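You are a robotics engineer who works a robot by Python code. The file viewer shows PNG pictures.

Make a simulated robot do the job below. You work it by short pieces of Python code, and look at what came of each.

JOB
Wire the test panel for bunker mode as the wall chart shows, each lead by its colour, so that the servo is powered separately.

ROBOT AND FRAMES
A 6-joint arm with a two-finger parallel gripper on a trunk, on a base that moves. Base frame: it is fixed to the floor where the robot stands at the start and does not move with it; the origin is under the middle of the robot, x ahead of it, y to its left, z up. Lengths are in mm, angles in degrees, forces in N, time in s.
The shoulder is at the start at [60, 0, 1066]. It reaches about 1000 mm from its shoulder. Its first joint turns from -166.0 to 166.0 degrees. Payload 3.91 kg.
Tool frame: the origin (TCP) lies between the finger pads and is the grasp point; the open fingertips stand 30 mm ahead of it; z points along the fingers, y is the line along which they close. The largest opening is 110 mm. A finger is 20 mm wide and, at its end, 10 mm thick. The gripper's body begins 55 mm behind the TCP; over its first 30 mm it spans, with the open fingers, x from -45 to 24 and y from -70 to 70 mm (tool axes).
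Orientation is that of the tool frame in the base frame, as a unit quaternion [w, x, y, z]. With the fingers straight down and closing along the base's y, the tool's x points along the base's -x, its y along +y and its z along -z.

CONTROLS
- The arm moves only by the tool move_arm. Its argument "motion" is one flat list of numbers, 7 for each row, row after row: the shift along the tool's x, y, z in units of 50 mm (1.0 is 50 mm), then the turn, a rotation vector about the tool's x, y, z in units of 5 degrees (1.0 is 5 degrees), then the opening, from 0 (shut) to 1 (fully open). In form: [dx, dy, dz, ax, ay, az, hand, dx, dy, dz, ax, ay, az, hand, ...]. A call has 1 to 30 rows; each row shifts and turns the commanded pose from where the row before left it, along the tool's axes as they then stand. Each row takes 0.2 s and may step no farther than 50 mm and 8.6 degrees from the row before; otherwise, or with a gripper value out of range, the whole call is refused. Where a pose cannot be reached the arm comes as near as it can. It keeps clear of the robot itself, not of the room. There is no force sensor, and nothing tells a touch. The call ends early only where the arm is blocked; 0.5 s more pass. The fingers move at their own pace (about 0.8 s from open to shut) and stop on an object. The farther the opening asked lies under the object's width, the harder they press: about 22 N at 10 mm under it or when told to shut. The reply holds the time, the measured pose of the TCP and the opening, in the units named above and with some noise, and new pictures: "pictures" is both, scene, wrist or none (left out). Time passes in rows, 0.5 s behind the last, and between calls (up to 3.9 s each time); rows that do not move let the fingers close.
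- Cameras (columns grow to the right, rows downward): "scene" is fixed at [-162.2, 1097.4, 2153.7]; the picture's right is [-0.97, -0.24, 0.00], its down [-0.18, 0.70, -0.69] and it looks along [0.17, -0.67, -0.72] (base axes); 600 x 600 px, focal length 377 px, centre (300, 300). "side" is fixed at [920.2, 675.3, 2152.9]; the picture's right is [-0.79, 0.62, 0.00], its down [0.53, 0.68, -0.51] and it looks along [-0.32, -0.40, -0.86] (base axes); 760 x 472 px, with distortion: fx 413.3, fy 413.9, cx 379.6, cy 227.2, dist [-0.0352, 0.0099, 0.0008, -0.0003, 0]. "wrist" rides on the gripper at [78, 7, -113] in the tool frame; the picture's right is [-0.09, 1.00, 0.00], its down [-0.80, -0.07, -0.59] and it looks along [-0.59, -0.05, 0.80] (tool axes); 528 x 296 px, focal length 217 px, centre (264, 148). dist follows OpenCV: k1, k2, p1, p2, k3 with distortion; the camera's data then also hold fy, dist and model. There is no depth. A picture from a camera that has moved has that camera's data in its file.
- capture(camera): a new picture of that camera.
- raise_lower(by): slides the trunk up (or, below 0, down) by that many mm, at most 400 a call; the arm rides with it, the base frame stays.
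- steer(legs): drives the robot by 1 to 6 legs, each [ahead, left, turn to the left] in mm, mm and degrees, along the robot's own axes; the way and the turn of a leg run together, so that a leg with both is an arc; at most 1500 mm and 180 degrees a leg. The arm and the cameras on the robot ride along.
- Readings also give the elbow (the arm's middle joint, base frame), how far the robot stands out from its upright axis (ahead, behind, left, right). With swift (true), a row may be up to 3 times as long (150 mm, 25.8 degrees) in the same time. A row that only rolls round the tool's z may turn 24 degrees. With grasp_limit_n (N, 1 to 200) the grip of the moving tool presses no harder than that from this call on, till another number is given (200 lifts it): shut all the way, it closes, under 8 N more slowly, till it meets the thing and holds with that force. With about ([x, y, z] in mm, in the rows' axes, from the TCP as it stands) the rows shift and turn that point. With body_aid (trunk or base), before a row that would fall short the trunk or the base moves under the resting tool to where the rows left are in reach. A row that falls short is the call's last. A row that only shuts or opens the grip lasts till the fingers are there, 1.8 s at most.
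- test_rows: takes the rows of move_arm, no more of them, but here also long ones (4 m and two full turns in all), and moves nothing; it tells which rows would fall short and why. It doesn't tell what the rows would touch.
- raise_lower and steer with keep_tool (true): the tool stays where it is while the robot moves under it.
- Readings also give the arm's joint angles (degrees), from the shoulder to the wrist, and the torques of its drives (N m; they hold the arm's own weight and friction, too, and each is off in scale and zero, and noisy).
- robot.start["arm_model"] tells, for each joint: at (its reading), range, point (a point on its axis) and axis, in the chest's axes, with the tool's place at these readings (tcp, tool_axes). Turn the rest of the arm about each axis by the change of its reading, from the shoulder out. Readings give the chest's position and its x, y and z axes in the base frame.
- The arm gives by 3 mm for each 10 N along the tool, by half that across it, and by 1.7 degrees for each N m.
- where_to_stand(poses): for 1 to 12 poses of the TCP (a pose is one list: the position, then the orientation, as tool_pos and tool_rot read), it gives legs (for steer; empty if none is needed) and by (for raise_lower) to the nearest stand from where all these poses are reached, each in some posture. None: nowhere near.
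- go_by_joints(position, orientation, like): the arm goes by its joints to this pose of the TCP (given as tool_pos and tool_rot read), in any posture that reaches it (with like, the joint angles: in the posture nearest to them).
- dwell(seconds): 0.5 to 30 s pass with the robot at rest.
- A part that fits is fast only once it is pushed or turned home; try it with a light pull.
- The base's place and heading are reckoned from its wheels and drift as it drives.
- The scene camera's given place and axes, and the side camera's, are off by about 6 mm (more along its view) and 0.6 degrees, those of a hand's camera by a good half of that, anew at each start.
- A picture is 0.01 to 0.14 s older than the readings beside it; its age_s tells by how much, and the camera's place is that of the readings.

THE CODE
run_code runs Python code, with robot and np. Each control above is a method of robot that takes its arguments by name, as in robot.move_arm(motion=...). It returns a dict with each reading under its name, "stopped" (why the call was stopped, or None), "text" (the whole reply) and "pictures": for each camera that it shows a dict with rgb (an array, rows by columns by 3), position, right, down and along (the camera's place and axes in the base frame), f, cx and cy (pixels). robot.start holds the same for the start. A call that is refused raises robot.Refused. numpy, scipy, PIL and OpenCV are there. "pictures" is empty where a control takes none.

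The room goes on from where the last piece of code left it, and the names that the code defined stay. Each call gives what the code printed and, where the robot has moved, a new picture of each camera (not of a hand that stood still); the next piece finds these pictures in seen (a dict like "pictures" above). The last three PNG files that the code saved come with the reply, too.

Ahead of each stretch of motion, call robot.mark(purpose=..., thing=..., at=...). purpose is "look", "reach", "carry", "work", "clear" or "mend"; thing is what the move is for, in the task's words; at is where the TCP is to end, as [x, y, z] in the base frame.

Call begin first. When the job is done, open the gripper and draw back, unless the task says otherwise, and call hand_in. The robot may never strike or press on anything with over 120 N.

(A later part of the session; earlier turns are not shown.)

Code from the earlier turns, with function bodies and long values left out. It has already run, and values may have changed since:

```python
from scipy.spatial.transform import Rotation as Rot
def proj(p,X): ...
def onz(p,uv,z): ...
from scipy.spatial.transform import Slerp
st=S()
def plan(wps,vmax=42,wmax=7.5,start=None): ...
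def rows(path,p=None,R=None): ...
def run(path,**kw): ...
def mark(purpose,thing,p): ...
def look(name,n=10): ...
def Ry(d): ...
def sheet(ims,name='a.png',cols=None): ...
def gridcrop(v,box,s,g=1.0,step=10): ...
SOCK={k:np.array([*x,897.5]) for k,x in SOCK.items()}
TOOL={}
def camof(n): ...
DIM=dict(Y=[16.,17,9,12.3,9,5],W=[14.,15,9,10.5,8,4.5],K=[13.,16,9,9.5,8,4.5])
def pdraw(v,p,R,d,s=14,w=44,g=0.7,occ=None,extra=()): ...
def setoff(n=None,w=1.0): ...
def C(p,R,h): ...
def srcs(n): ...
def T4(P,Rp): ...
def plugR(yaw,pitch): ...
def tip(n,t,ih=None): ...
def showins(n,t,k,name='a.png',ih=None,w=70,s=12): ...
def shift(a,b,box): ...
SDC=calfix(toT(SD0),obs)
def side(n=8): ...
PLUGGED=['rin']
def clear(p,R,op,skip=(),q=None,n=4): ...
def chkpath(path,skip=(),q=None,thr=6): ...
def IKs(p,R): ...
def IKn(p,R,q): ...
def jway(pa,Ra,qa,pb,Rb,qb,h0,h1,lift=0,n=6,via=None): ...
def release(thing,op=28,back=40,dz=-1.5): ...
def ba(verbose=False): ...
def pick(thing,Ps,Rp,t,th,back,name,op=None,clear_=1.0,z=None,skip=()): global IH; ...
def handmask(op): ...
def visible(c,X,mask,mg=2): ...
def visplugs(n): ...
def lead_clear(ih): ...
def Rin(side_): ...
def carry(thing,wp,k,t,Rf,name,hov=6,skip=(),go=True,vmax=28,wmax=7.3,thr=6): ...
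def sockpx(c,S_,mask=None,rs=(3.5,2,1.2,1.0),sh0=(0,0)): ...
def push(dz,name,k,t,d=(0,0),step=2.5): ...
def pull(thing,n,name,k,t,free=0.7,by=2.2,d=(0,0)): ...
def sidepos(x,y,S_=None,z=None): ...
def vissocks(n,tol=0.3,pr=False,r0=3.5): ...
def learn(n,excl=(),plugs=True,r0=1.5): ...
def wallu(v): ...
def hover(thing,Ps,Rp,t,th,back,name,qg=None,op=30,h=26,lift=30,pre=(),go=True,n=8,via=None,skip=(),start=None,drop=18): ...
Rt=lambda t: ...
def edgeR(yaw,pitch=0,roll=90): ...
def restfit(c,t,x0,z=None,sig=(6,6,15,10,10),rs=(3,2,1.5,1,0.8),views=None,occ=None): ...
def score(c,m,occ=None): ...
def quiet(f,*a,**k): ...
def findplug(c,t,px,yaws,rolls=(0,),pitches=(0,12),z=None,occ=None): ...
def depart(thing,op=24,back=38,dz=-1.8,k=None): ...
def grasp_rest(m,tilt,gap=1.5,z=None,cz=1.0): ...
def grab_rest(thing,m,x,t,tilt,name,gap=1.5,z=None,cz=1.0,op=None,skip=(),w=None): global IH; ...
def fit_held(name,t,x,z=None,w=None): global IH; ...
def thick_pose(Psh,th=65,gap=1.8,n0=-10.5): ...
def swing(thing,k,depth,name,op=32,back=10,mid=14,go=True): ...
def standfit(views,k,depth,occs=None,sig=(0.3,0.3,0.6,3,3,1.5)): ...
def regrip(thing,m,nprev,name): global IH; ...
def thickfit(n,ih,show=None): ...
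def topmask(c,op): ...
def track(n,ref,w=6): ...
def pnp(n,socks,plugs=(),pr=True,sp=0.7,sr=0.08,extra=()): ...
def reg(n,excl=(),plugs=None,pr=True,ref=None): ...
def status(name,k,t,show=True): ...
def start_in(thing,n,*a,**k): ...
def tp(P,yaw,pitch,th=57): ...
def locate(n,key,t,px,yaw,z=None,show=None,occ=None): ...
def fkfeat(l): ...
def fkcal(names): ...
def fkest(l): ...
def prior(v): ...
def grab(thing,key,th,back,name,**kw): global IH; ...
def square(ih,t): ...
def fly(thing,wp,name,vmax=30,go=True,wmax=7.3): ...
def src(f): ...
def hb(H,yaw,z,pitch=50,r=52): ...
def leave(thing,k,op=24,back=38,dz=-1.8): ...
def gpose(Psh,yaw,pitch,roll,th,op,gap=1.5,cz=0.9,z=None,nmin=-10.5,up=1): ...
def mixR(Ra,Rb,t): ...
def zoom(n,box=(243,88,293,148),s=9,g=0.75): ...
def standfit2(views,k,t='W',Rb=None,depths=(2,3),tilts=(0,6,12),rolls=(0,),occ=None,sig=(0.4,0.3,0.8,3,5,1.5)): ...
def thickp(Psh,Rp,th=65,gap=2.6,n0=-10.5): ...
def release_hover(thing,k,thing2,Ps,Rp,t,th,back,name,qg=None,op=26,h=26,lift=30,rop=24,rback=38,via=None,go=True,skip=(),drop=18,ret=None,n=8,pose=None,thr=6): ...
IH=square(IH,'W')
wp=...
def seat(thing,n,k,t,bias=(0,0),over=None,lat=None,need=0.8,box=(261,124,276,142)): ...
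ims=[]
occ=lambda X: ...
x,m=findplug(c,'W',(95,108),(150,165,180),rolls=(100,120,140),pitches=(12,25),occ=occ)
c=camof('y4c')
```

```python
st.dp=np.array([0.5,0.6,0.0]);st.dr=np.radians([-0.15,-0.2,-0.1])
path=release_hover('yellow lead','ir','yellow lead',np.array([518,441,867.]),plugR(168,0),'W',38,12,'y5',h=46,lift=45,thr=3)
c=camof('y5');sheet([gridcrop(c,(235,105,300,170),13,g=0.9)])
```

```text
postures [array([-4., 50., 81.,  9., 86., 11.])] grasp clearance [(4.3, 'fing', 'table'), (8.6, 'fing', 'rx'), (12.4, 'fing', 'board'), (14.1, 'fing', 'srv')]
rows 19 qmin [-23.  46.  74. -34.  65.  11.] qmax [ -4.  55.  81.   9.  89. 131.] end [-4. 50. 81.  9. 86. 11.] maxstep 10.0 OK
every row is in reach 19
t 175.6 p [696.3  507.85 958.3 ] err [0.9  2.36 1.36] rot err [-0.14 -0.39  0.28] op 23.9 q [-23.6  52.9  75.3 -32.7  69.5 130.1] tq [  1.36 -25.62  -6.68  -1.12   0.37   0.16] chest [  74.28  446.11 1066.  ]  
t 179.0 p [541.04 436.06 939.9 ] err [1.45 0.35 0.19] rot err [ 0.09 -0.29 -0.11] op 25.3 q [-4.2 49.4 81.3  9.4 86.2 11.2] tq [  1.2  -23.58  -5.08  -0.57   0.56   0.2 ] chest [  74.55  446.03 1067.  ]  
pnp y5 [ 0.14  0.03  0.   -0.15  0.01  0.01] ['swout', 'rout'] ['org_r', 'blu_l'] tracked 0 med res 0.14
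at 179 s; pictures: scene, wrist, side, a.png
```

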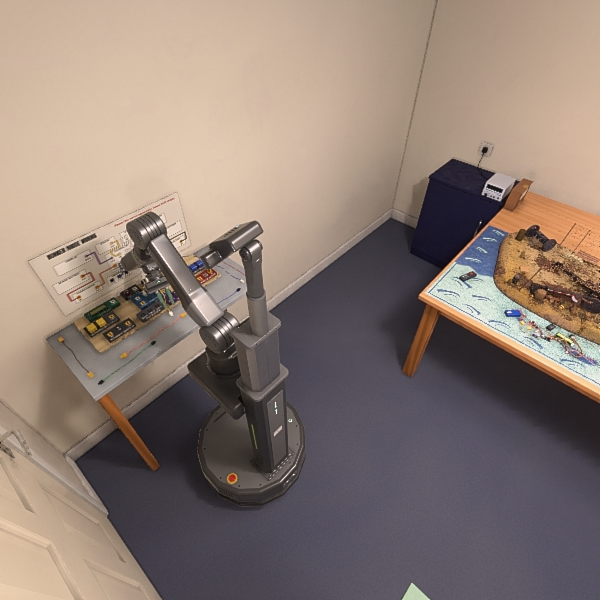

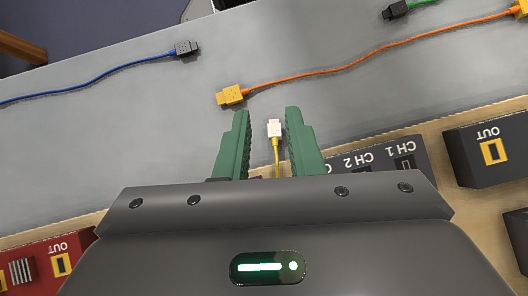

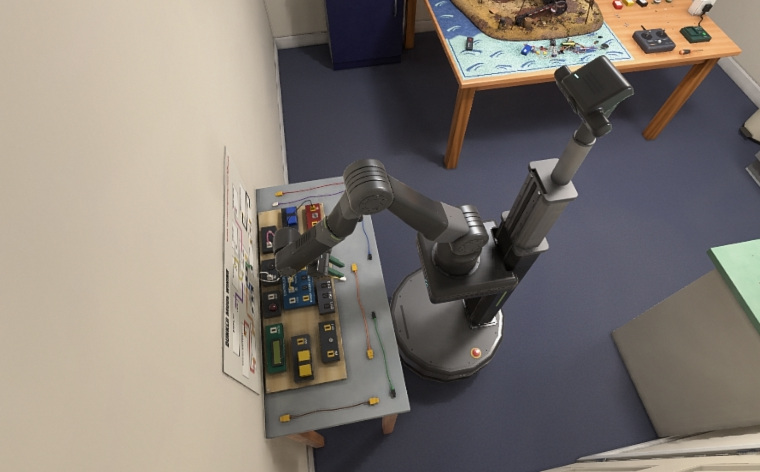

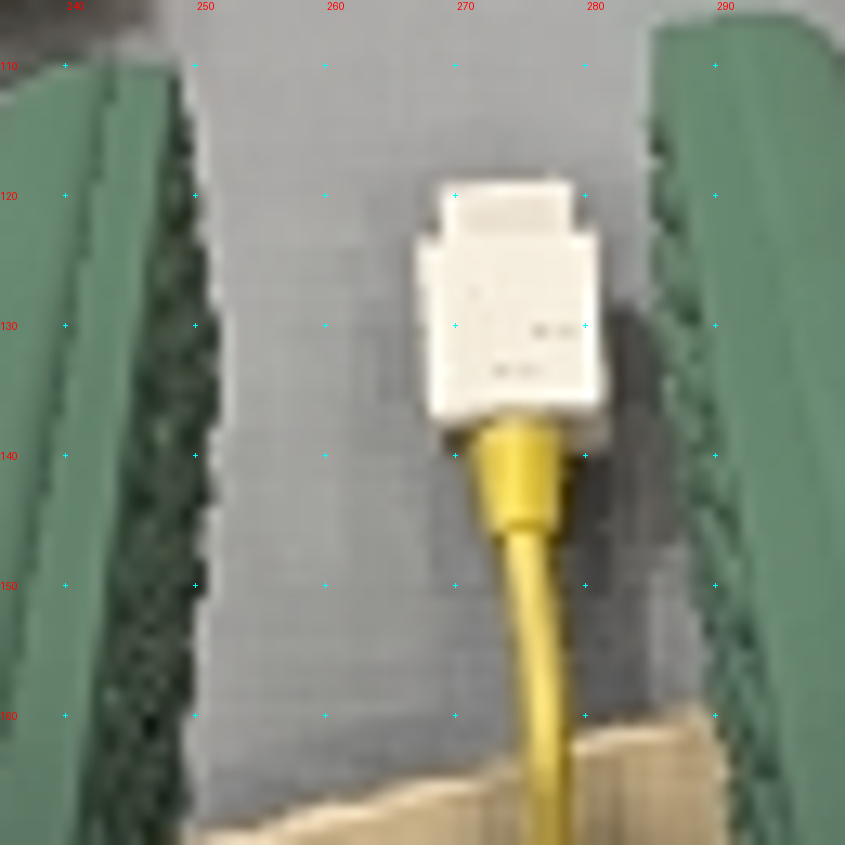

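```python
x,m=findplug(c,'W',(274.3,128),(162,168,174),rolls=(0,),pitches=(0,10,18));sheet([pdraw(c,*m,s=16,w=44,g=0.9)])
for tilt in(38,42,45):
    pg,Rg=grasp_rest(m,tilt,1.8);print(tilt,clear(pg,Rg,21,q=IKn(pg,Rg,st.q),n=5))
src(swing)
```

```text
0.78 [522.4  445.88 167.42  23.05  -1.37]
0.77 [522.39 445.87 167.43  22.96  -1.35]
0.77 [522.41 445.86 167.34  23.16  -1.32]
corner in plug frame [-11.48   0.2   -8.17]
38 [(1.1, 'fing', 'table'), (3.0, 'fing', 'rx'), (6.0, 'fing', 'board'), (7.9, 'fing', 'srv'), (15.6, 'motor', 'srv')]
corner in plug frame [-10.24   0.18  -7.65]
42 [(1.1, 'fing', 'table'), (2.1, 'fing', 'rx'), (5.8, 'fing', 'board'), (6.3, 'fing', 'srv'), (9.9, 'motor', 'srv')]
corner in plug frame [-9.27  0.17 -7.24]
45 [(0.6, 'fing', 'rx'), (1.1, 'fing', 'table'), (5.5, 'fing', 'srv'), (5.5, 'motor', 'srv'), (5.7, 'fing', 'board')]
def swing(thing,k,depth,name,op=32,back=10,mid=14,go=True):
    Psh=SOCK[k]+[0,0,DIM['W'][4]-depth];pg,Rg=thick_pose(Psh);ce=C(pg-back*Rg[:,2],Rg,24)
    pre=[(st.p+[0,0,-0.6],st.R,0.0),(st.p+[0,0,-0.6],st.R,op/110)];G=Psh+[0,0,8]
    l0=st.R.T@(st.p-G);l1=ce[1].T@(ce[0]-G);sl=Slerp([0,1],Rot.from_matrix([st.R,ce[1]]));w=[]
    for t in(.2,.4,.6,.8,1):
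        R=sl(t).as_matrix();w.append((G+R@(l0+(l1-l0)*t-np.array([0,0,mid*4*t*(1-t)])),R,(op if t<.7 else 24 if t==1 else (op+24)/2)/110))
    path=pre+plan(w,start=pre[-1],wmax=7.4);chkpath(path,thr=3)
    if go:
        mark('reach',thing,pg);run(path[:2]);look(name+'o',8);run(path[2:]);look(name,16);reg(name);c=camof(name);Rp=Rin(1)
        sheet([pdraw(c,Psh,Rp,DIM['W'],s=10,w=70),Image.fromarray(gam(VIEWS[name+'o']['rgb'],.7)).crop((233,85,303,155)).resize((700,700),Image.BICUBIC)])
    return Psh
at 179 s; pictures: a.png
```

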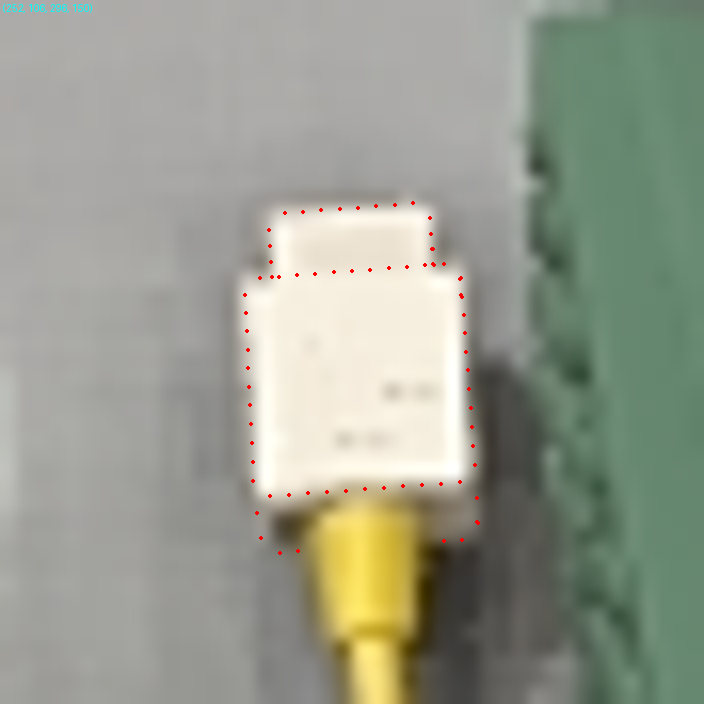

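```python
setoff('y5');xx=grab_rest('yellow lead',m,x,'W',36,'y6',gap=1.5,op=21)
```

```text
offset [1.89 1.31 0.59] [-0.07 -0.27 -0.05]
corner in plug frame [-11.78   0.2   -8.3 ]
grasp clearance [(1.1, 'fing', 'table'), (3.6, 'fing', 'rx'), (6.4, 'fing', 'board'), (9.1, 'fing', 'srv')]
rows 7 qmin [-4. 50. 81.  9. 79. 11.] qmax [-4. 54. 82. 10. 85. 11.] end [-4. 54. 82. 10. 79. 11.] maxstep 2.0 OK
t 180.9 p [545.04 439.19 891.8 ] err [ 1.47 -0.23  1.57] rot err [-0.27 -0.09  0.17] op 12.0 q [-4.7 54.1 81.8  9.4 79.2 11.4] tq [  1.06 -24.31  -4.64  -0.63   0.55   0.24] chest [  74.55  446.03 1067.  ]  
pnp y6 [ 0.35 -0.02 -0.02  0.   -0.   -0.01] ['ch1'] ['org_r'] tracked 0 med res 0.11
true-target [ 0.15 -0.5   0.35]
[(0.67, [522.0, 445.2, 168.0, 23.8, 0.0]), (0.67, [522.0, 445.2, 167.8, 23.8, 0.0]), (0.62, [521.9, 445.2, 167.5, 18.1, -0.0]), (0.62, [521.9, 445.2, 167.7, 18.0, 0.0]), (0.55, [522.1, 445.1, 167.7, -2.2, -0.0]), (0.47, [521.0, 445.4, 169.3, 24.2, -0.0])]
[ 3.26 -0.16 36.45] [-120.14   -0.09  179.57] finger over shoulder 2.1973076888214034
at 181 s; pictures: scene, wrist, side, a.png
```

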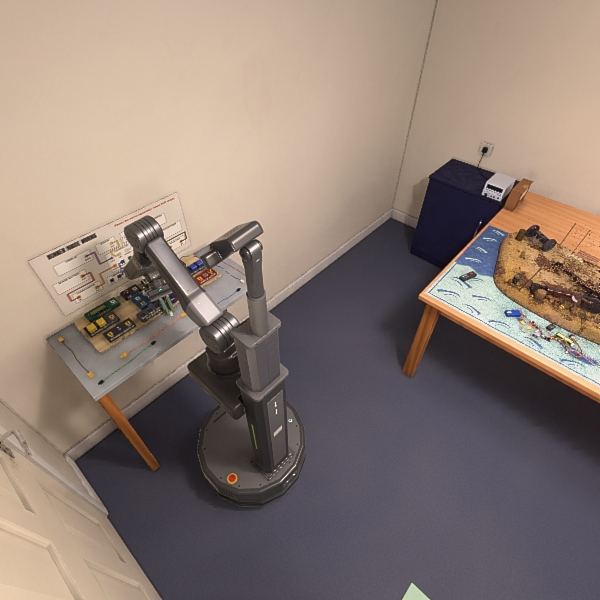

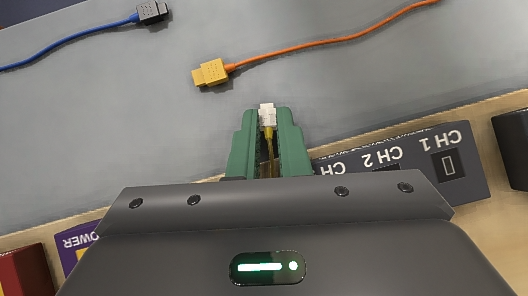

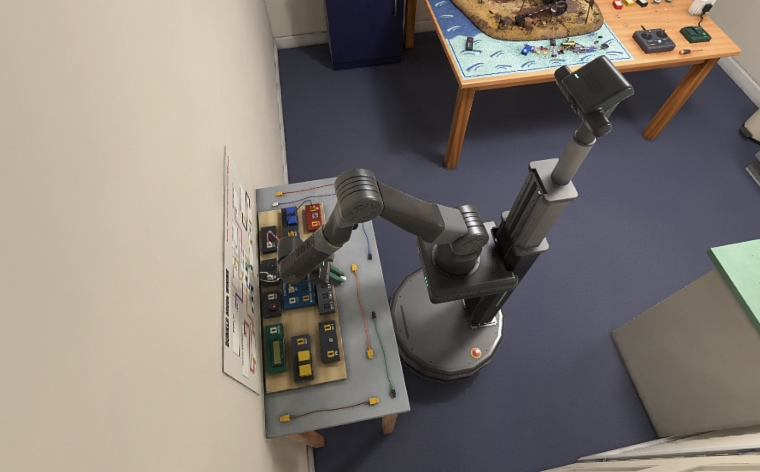

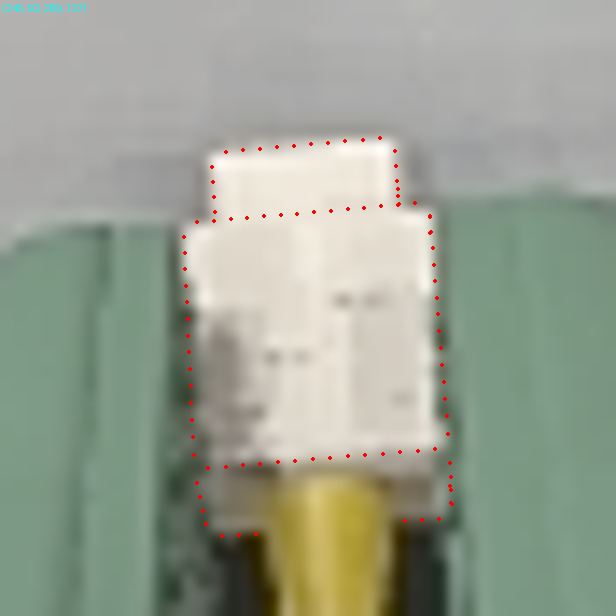

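```python
IH=square(IH,'W');p,R=TOOL['y6'];P0=p+R@IH[0];Rp0=R@IH[1];Rf=Rin(1)
st.dp=np.array([1.8,1.9,-0.4]);st.dr=np.radians([-0.3,-0.2,0.15])
wp=[(P0+[1,1,12],Rp0),([545,462,915],mixR(Rp0,Rf,0.25)),([600,492,950],mixR(Rp0,Rf,0.58)),([665,510,952],mixR(Rp0,Rf,0.88))]
path=carry('yellow lead',wp,'lcd','W',Rf,'y7',hov=7,vmax=28)
```

```text
rows 17 qmin [-24.  39.  75. -30.  65.  12.] qmax [ -4.  54.  87.  10.  80. 129.] end [-23.  54.  75. -30.  67. 129.] maxstep 10.0 OK
every row is in reach
t 184.6 p [695.57 517.98 937.8 ] err [-0.15  3.03  0.21] rot err [-0.21 -0.2   0.11] op 12.0 q [-23.7  54.1  75.2 -30.   66.6 129.5] tq [  0.79 -26.68  -6.43  -1.23   0.2    0.23] chest [  74.49  446.79 1064.9 ]  
pnp y7 [ 0.58  0.26  0.09  0.    0.   -0.01] ['sens', 'lcd', 'cpow', 'radio', 'ch1', 'ch2', 'ch3', 'sig'] [] tracked 0 med res 0.31
tip [-0.64  1.47  7.49]
y7 cam [ 0.4  -0.6   0.59  0.   -0.03  0.02] read [-1.25 -0.26  0.09 -0.02  0.08 -0.05] 
    fk [-0.83 -0.98  2.27  0.04 -0.12  0.07] cmd [-1.11 -3.29 -0.12  0.18  0.28 -0.16]
at 185 s; pictures: scene, wrist, side, a.png
```

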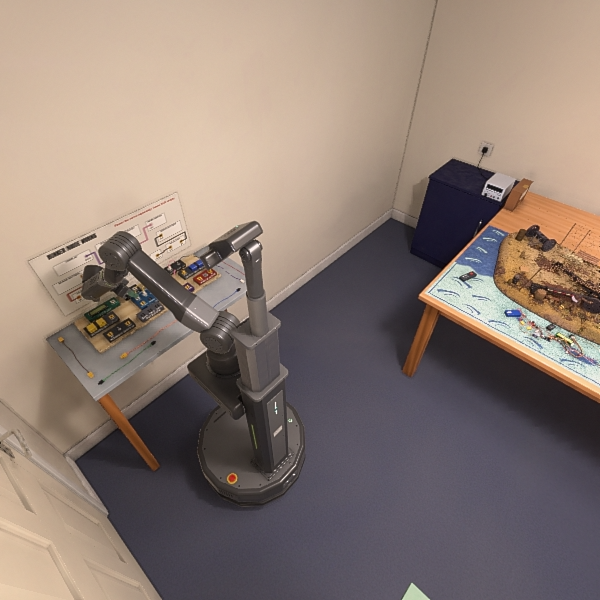

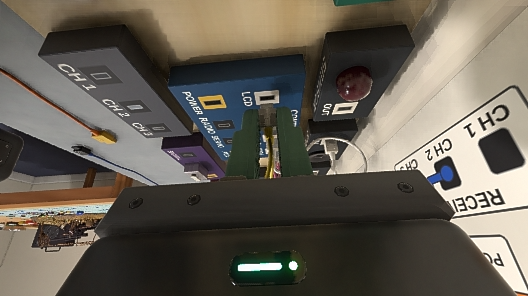

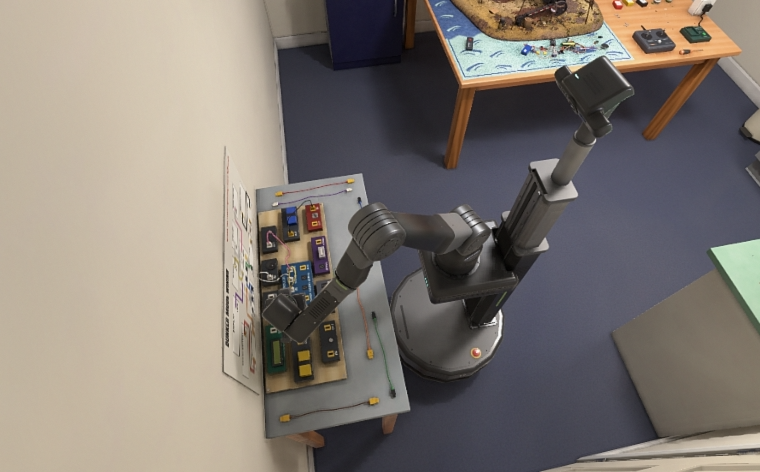

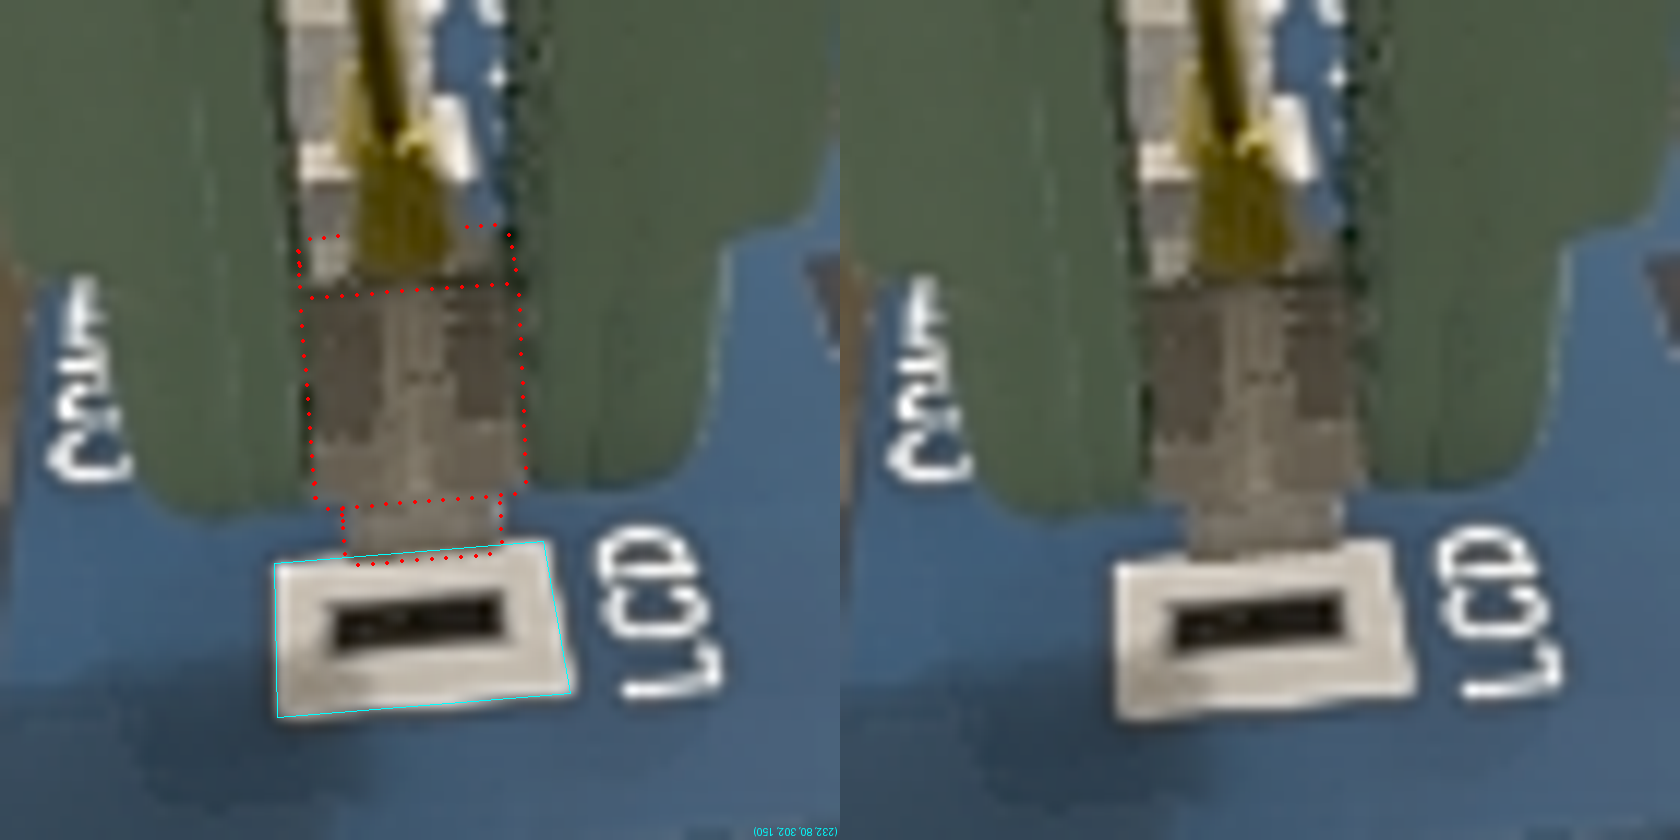

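```python
free=(TOOL['y7'][0]-st.p)[2]
e=start_in('yellow lead','y7','lcd','W','y7a',depth=5.7);print(shift('y7','y7a',(261,120,276,140)),'force lag',(TOOL['y7a'][0]-st.p)[2]-free)
S5=side(12);sheet([gridcrop(S5,(250,245,340,335),9,g=0.7)],'b.png')
```

```text
t 186.0 p [697.4  516.24 928.9 ] err [1.05 2.76 4.5 ] rot err [-0.26 -0.29  0.13] op 12.0 q [-23.5  55.2  75.2 -30.5  65.7 130. ] tq [  0.81 -22.34  -5.92  -0.44  -0.48   0.18] chest [  73.42  446.68 1065.3 ]  
pnp y7a [-0.27  0.7  -0.11  0.    0.01  0.  ] ['sens', 'cpow', 'radio', 'ch1', 'ch2', 'ch3', 'sig'] [] tracked 17 med res 0.14
tip [ 0.22 -0.07 -2.49] lag [1.29 3.31 3.3 ]
(array([-2.25, -4.25]), 0.67) force lag 3.1768570163727645
at 186 s; pictures: scene, wrist, side, a.png, b.png
```

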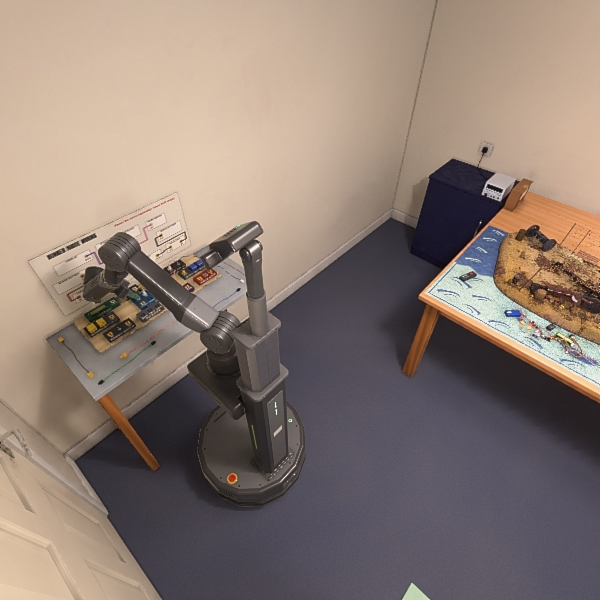

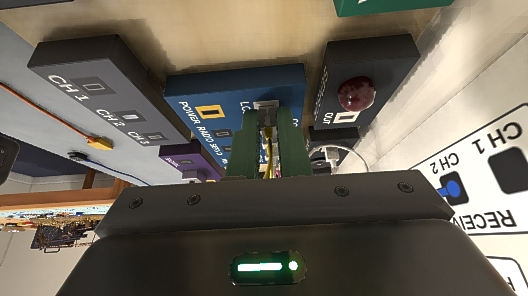

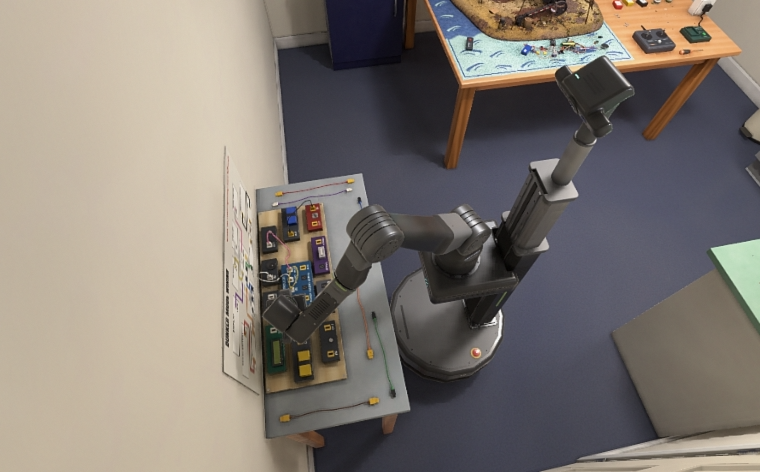

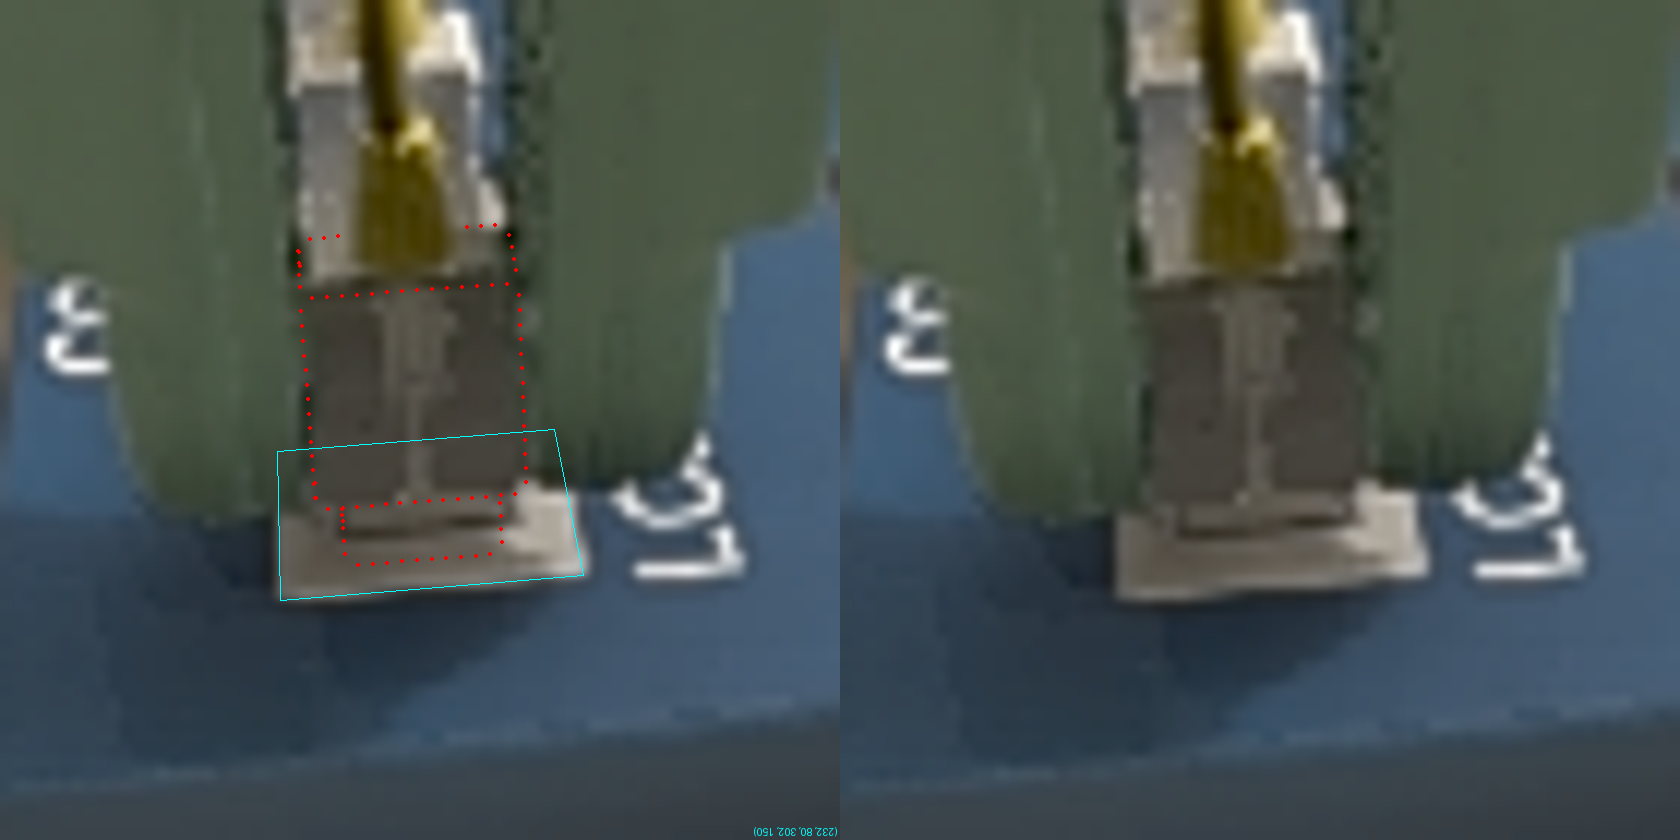

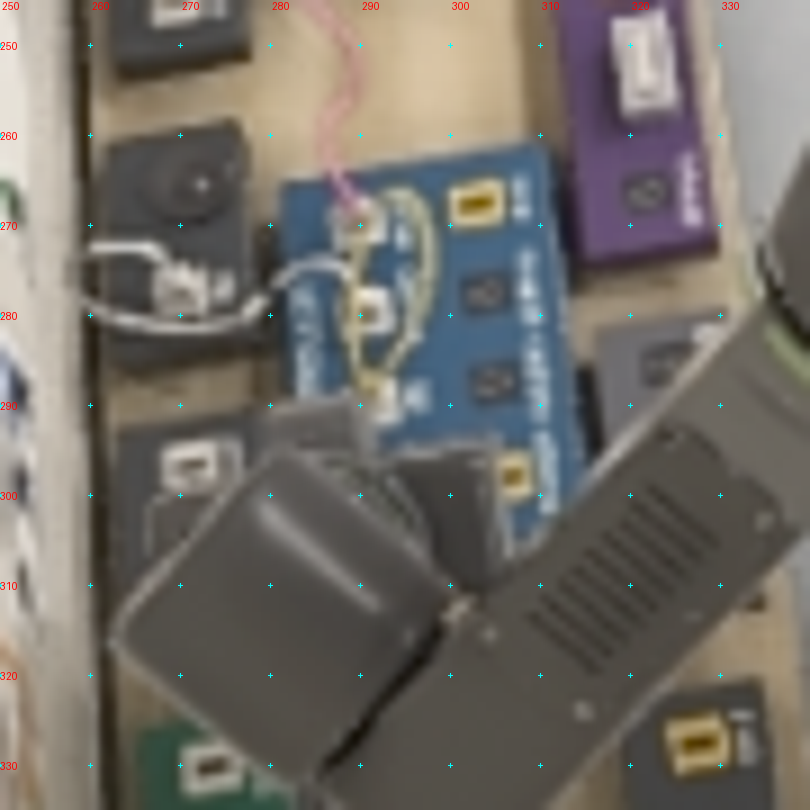

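```python
def swing2(thing,k,depth,name,ease,op=28,ope=20,back=9,mid=12,go=True,extra=0.0,gap=3.0,dp=(1.0,1.0,0.3)):
    Psh=SOCK[k]+[0,0,DIM['W'][4]-depth];pg,Rg=thick_pose(Psh,gap=gap);p0=st.p+[0,0,ease-extra]
    pre=([(st.p-[0,0,extra],st.R,0.0)] if extra else [])+[(p0,st.R,0.0),(p0,st.R,op/110)];G=Psh+[0,0,8]
    st.dp=np.array(dp);st.dr=np.radians([-0.2,-0.2,0.1]);ce=C(pg-back*Rg[:,2],Rg,ope)
    l0=st.R.T@(p0-G);l1=ce[1].T@(ce[0]-G);sl=Slerp([0,1],Rot.from_matrix([st.R,ce[1]]));w=[]
    for t in(.2,.4,.6,.8,1):
        R=sl(t).as_matrix();w.append((G+R@(l0+(l1-l0)*t-np.array([0,0,mid*4*t*(1-t)])),R,(op if t<.7 else ope if t==1 else (op+ope)/2)/110))
    rest=plan(w,start=pre[-1],wmax=7.4);chkpath(pre+rest,thr=4)
    if go:
        mark('reach',thing,pg);run(pre);look(name+'o',8);run(rest);look(name,16);reg(name);reg(name+'o')
    return Psh
st.ref=None
Psh=swing2('yellow lead','lcd',3.0,'y8',ease=3.1,extra=0.6,go=False)
```

```text
rows 16 qmin [-24.  42.  75. -46.  16.  35.] qmax [-15.  56. 100. -22.  66. 130.] end [-15.  42.  98. -22.  16.  35.] maxstep 15.0 OK
  near (0, [(2.5, 'fing', 'ctl')])
at 186 s; pictures: none, as the robot has not moved
```

```python
Psh=swing2('yellow lead','lcd',3.0,'y8',ease=3.1,extra=0.6)
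x,m=standfit2([camof('y8'),camof('y8o')],'lcd',depths=(2.3,3),tilts=(0,),rolls=(0,5))
sheet([pdraw(camof('y8o'),*m,s=11,w=66).rotate(180),pdraw(camof('y8'),*m,s=11,w=66).rotate(180)],'b.png')
```

```text
rows 16 qmin [-24.  42.  75. -46.  16.  35.] qmax [-15.  56. 100. -22.  66. 130.] end [-15.  42.  98. -22.  16.  35.] maxstep 15.0 OK
  near (0, [(2.5, 'fing', 'ctl')])
t 187.1 p [697.33 515.52 927.6 ] err [0.97 2.04 0.7 ] rot err [-0.11 -0.52  0.13] op 28.0 q [-23.4  55.   75.7 -30.5  65.1 130.3] tq [  0.93 -25.97  -6.74  -1.01   0.31   0.22] chest [  74.14  446.38 1064.8 ]  
t 190.8 p [682.69 502.34 937.7 ] err [1.61 1.75 1.4 ] rot err [-0.14 -0.33  0.34] op 19.9 q [-15.5  42.2  98.8 -23.7  15.7  36.6] tq [  0.87 -22.09  -5.75  -0.7   -0.3    0.24] chest [  73.8   445.97 1064.8 ]  
pnp y8 [-0.33 -0.43  0.09  0.03 -0.01 -0.03] ['disp', 'lcd', 'cpow', 'radio', 'cservo', 'aux', 'bb'] [] tracked 0 med res 0.16
pnp y8o [0.07 0.62 0.04 0.   0.02 0.  ] ['sens', 'cpow', 'ch1', 'ch2', 'ch3', 'sig'] [] tracked 0 med res 0.2
0.54 [ 0.14 -0.07 -2.35  1.05 -0.45 -0.87]
0.51 [-0.32 -0.18 -2.79  0.65  1.21 -1.  ]
0.51 [ 0.13  0.47 -2.51  5.32 -0.3  -0.14]
0.51 [ 0.13  0.48 -2.52  5.38 -0.31 -0.12]
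at 191 s; pictures: scene, wrist, side, b.png
```

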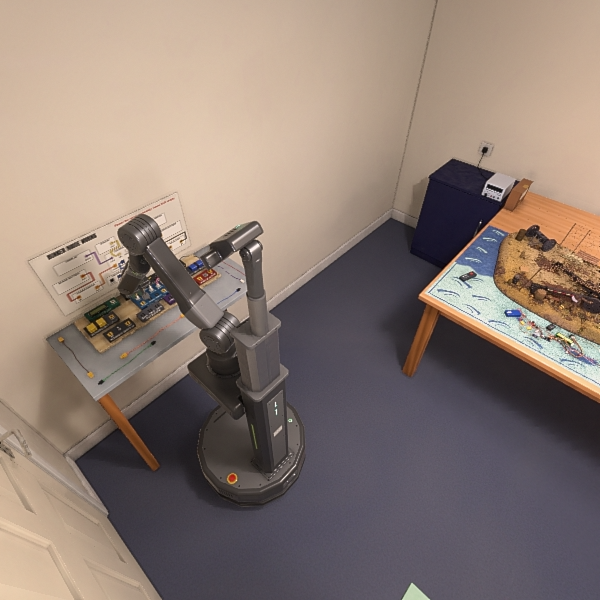

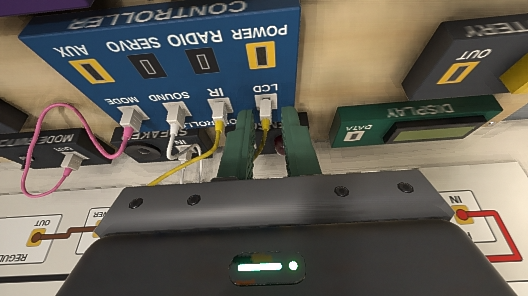

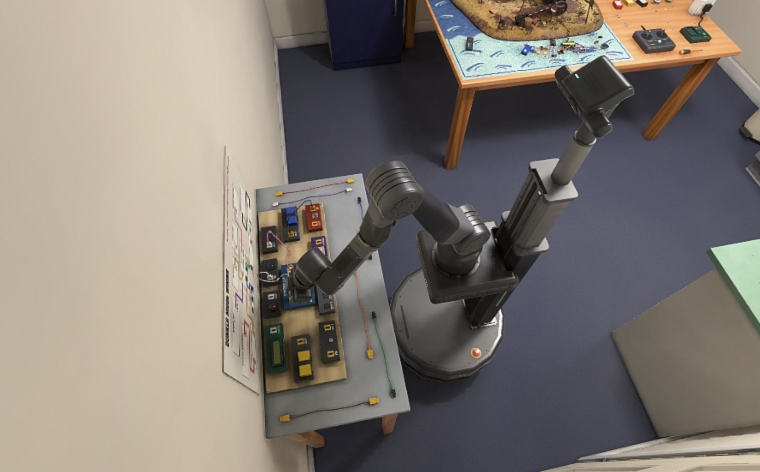

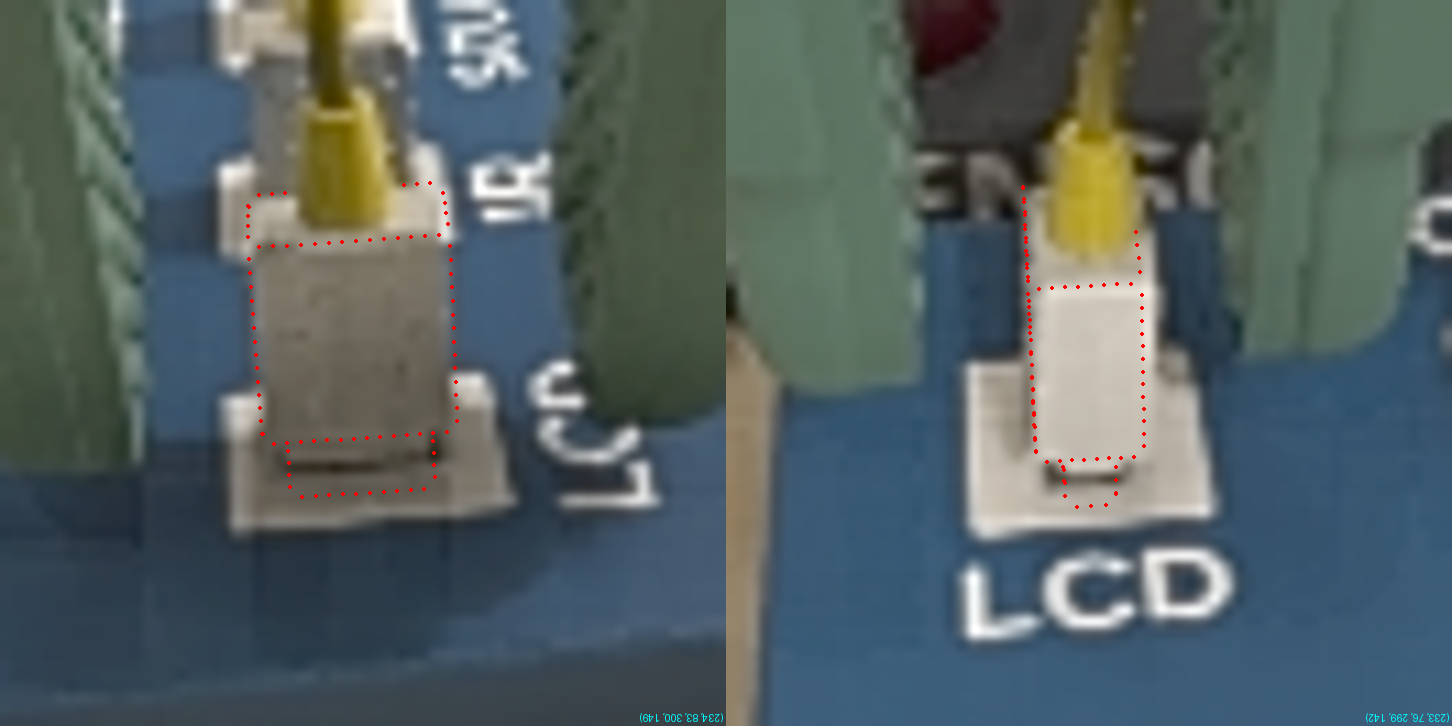

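```python
x2,m2=standfit2([camof('y8')],'lcd',depths=(2.5,),tilts=(0,),rolls=(2,5),sig=(0.2,0.3,0.3,3,1,1.5))
def regrip2(thing,m,k,nprev,name,gap=3.0,op=15):
    global IH
    setoff(nprev);Psh=m[0].copy();Psh[1]=(m[0]-m[1][:,0]*5)[1];pg,Rg=thick_pose(Psh,gap=gap);c=C(pg,Rg,op)
    mid=((st.p+c[0])/2+[0,0,0.5],c[1],op/110);print(clear(pg,Rg,op))
    mark('reach',thing,pg);run([mid,c,c,(c[0],c[1],0.0)]);look(name,16);p,R=reg(name);print('true-target',p-pg)
    Rl=R.T@m[1];n=np.array([0,np.sign(Rl[1,2]),0]);a=Rl[:,0]*[1,0,1];a/=np.linalg.norm(a);Rl=np.stack([a,np.cross(n,a),n],1);pl=R.T@(m[0]-p);print('before centring',pl);pl[1]=0
    IH=[pl,Rl];print(pl,'finger over shoulder',lead_clear(IH));showins(name,'W',k)
regrip2('yellow lead',m2,'lcd','y8','y9',gap=2.6)
```

```text
0.7 [-0.27 -0.1  -3.03  1.12  2.4  -0.77]
0.59 [-0.05  0.46 -2.45  5.38  0.65  0.12]
offset [0.28 1.41 0.53] [-0.06 -0.41  0.3 ]
[(6.1, 'fing', 'ctl'), (11.8, 'fing', 'Bir'), (15.0, 'fing', 'Pir'), (27.6, 'fing', 'board')]
t 192.4 p [686.94 500.52 928.3 ] err [1.36 0.7  0.82] rot err [-0.03 -0.57  0.16] op 6.9 q [-15.2  43.6  98.  -24.2  15.4  37.2] tq [  1.35 -21.68  -5.47  -0.66  -0.27   0.17] chest [  73.84  446.1  1064.8 ]  
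pnp y9 [-0.59  0.6   0.28  0.03 -0.    0.  ] ['disp', 'cpow', 'radio', 'cservo', 'aux', 'bb'] [] tracked 0 med res 0.15
true-target [0.16 0.08 0.36]
before centring [ 4.5  -0.02 35.84]
[ 4.5   0.   35.84] finger over shoulder 2.647171301370447
at 192 s; pictures: scene, wrist, side, a.png
```

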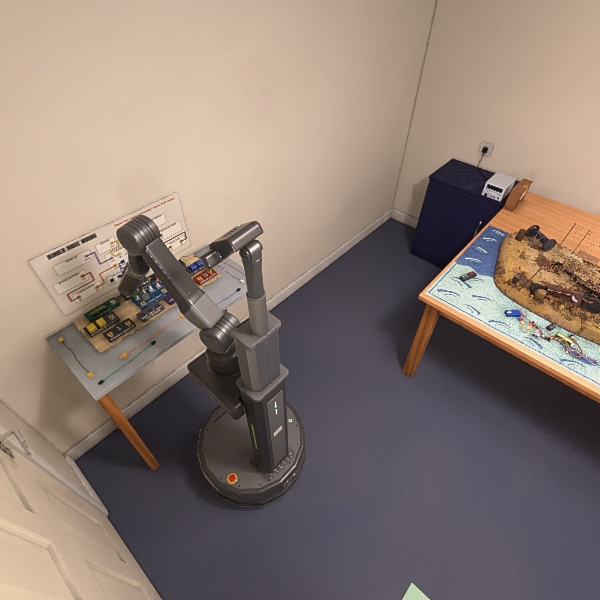

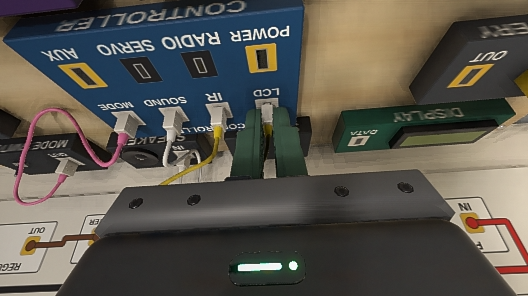

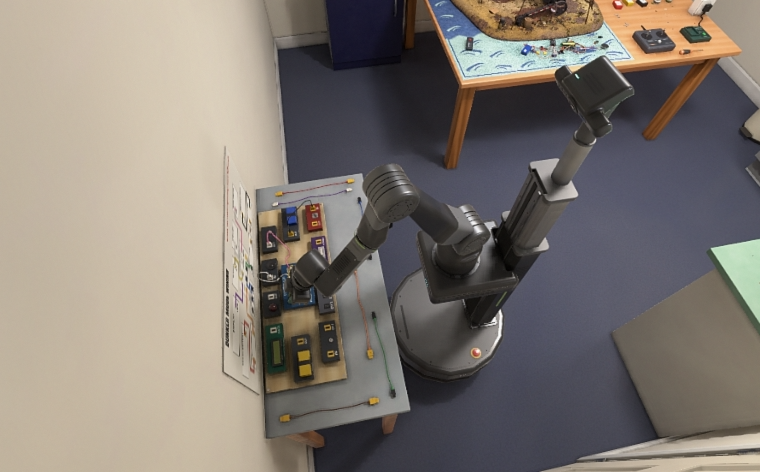

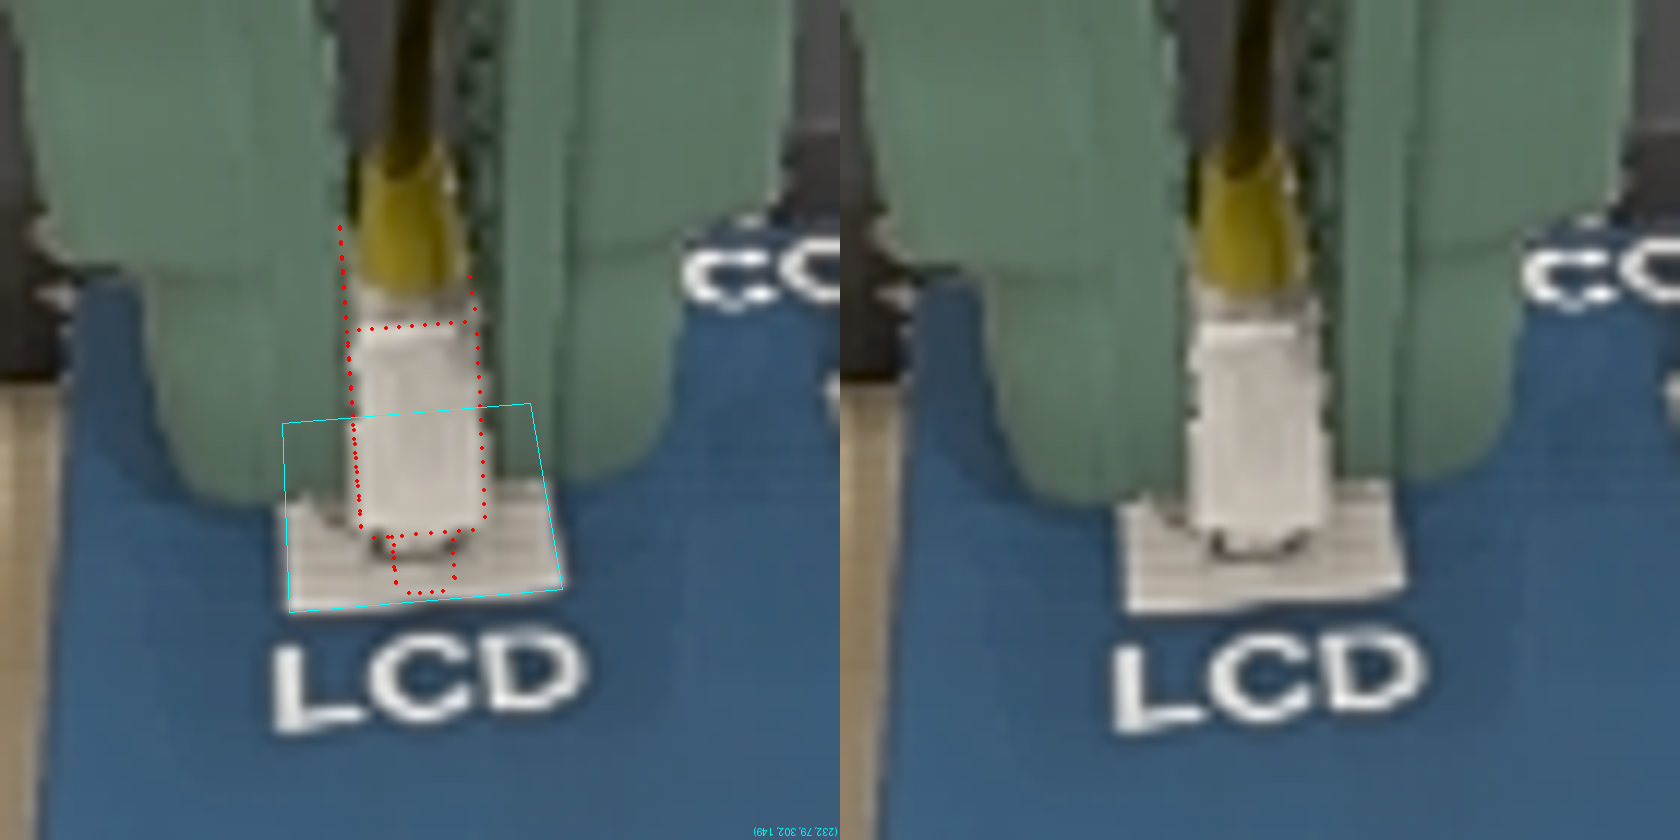

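```python
p,R=TOOL['y9'];Rp=Ry(1.0)@Rin(1);Rl=R.T@Rp;a_=Rl[:,0]*[1,0,1];a_/=np.linalg.norm(a_);IH[1]=np.stack([a_,np.cross([0,1.,0],a_),[0,1.,0]],1)
P0=p+R@IH[0];Rp0=R@IH[1];mark('carry','yellow lead',T4(SOCK['sens']+[0,0,12.7],Rin(1))[0])
p0=st.p.copy();lift=[(p0+[0,0,z],st.R,0) for z in(2.5,5,8.5,13)]
st.dp=np.array([0.2,1.0,0.5]);st.dr=np.radians([-0.2,-0.25,0.1])
def carry2(thing,pre,wp,k,t,Rf,name,hov=7,skip=(),vmax=22,wmax=7.3,thr=6,go=True):
    S_=SOCK[k];L=DIM[t][4]
    w=[C(*T4(P,R_),0) for P,R_ in wp]+[C(*T4(S_+[0,0,L+hov+10],Rf),0)]
    path=pre+plan(w,vmax=vmax,wmax=wmax,start=pre[-1] if pre else None)+[C(*T4(S_+[0,0,L+hov+4],Rf),0),C(*T4(S_+[0,0,L+hov],Rf),0)]
    chkpath(path,skip,thr=thr)
    if go:
        tr=robot.test_rows(motion=rows(path[:30]))['text'];print(tr)
        if tr.startswith('every'):
            mark('carry',thing,path[-1][0]);run(path);look(name,16);reg(name);print('tip',tip(name,t)-S_);srcs(name);showins(name,t,k)
    return path
path=carry2('yellow lead',lift,[([706,495,924],Rp0),([735,481,930],Rin(1))],'sens','W',Rin(1),'y10')
```

```text
rows 11 qmin [-15.  41.  84. -23.  16.  21.] qmax [-11.  48.  98. -11.  24.  36.] end [-11.  48.  85. -12.  23.  21.] maxstep 4.0 OK
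every row is in reach
t 195.0 p [753.69 477.02 939.  ] err [1.85 1.88 1.29] rot err [-0.24 -0.13  0.03] op 6.8 q [-11.4  47.5  84.8 -12.8  22.5  22.1] tq [  1.38 -24.18  -6.5   -0.87  -0.55   0.21] chest [  74.2   445.84 1064.8 ]  
pnp y10 [-0.16  0.33  0.02  0.02 -0.    0.  ] ['disp', 'sens', 'lcd'] [] tracked 0 med res 0.47
tip [0.39 0.96 7.68]
y10 cam [ 1.47  0.57 -0.1  -0.03  0.01  0.15] read [ 1.24 -0.05  0.1  -0.11  0.1   0.03] 
    fk [ 0.17 -0.47  2.33 -0.01 -0.16 -0.03] cmd [-0.61 -1.93 -1.19  0.13  0.23 -0.01]
at 195 s; pictures: scene, wrist, side, a.png
```

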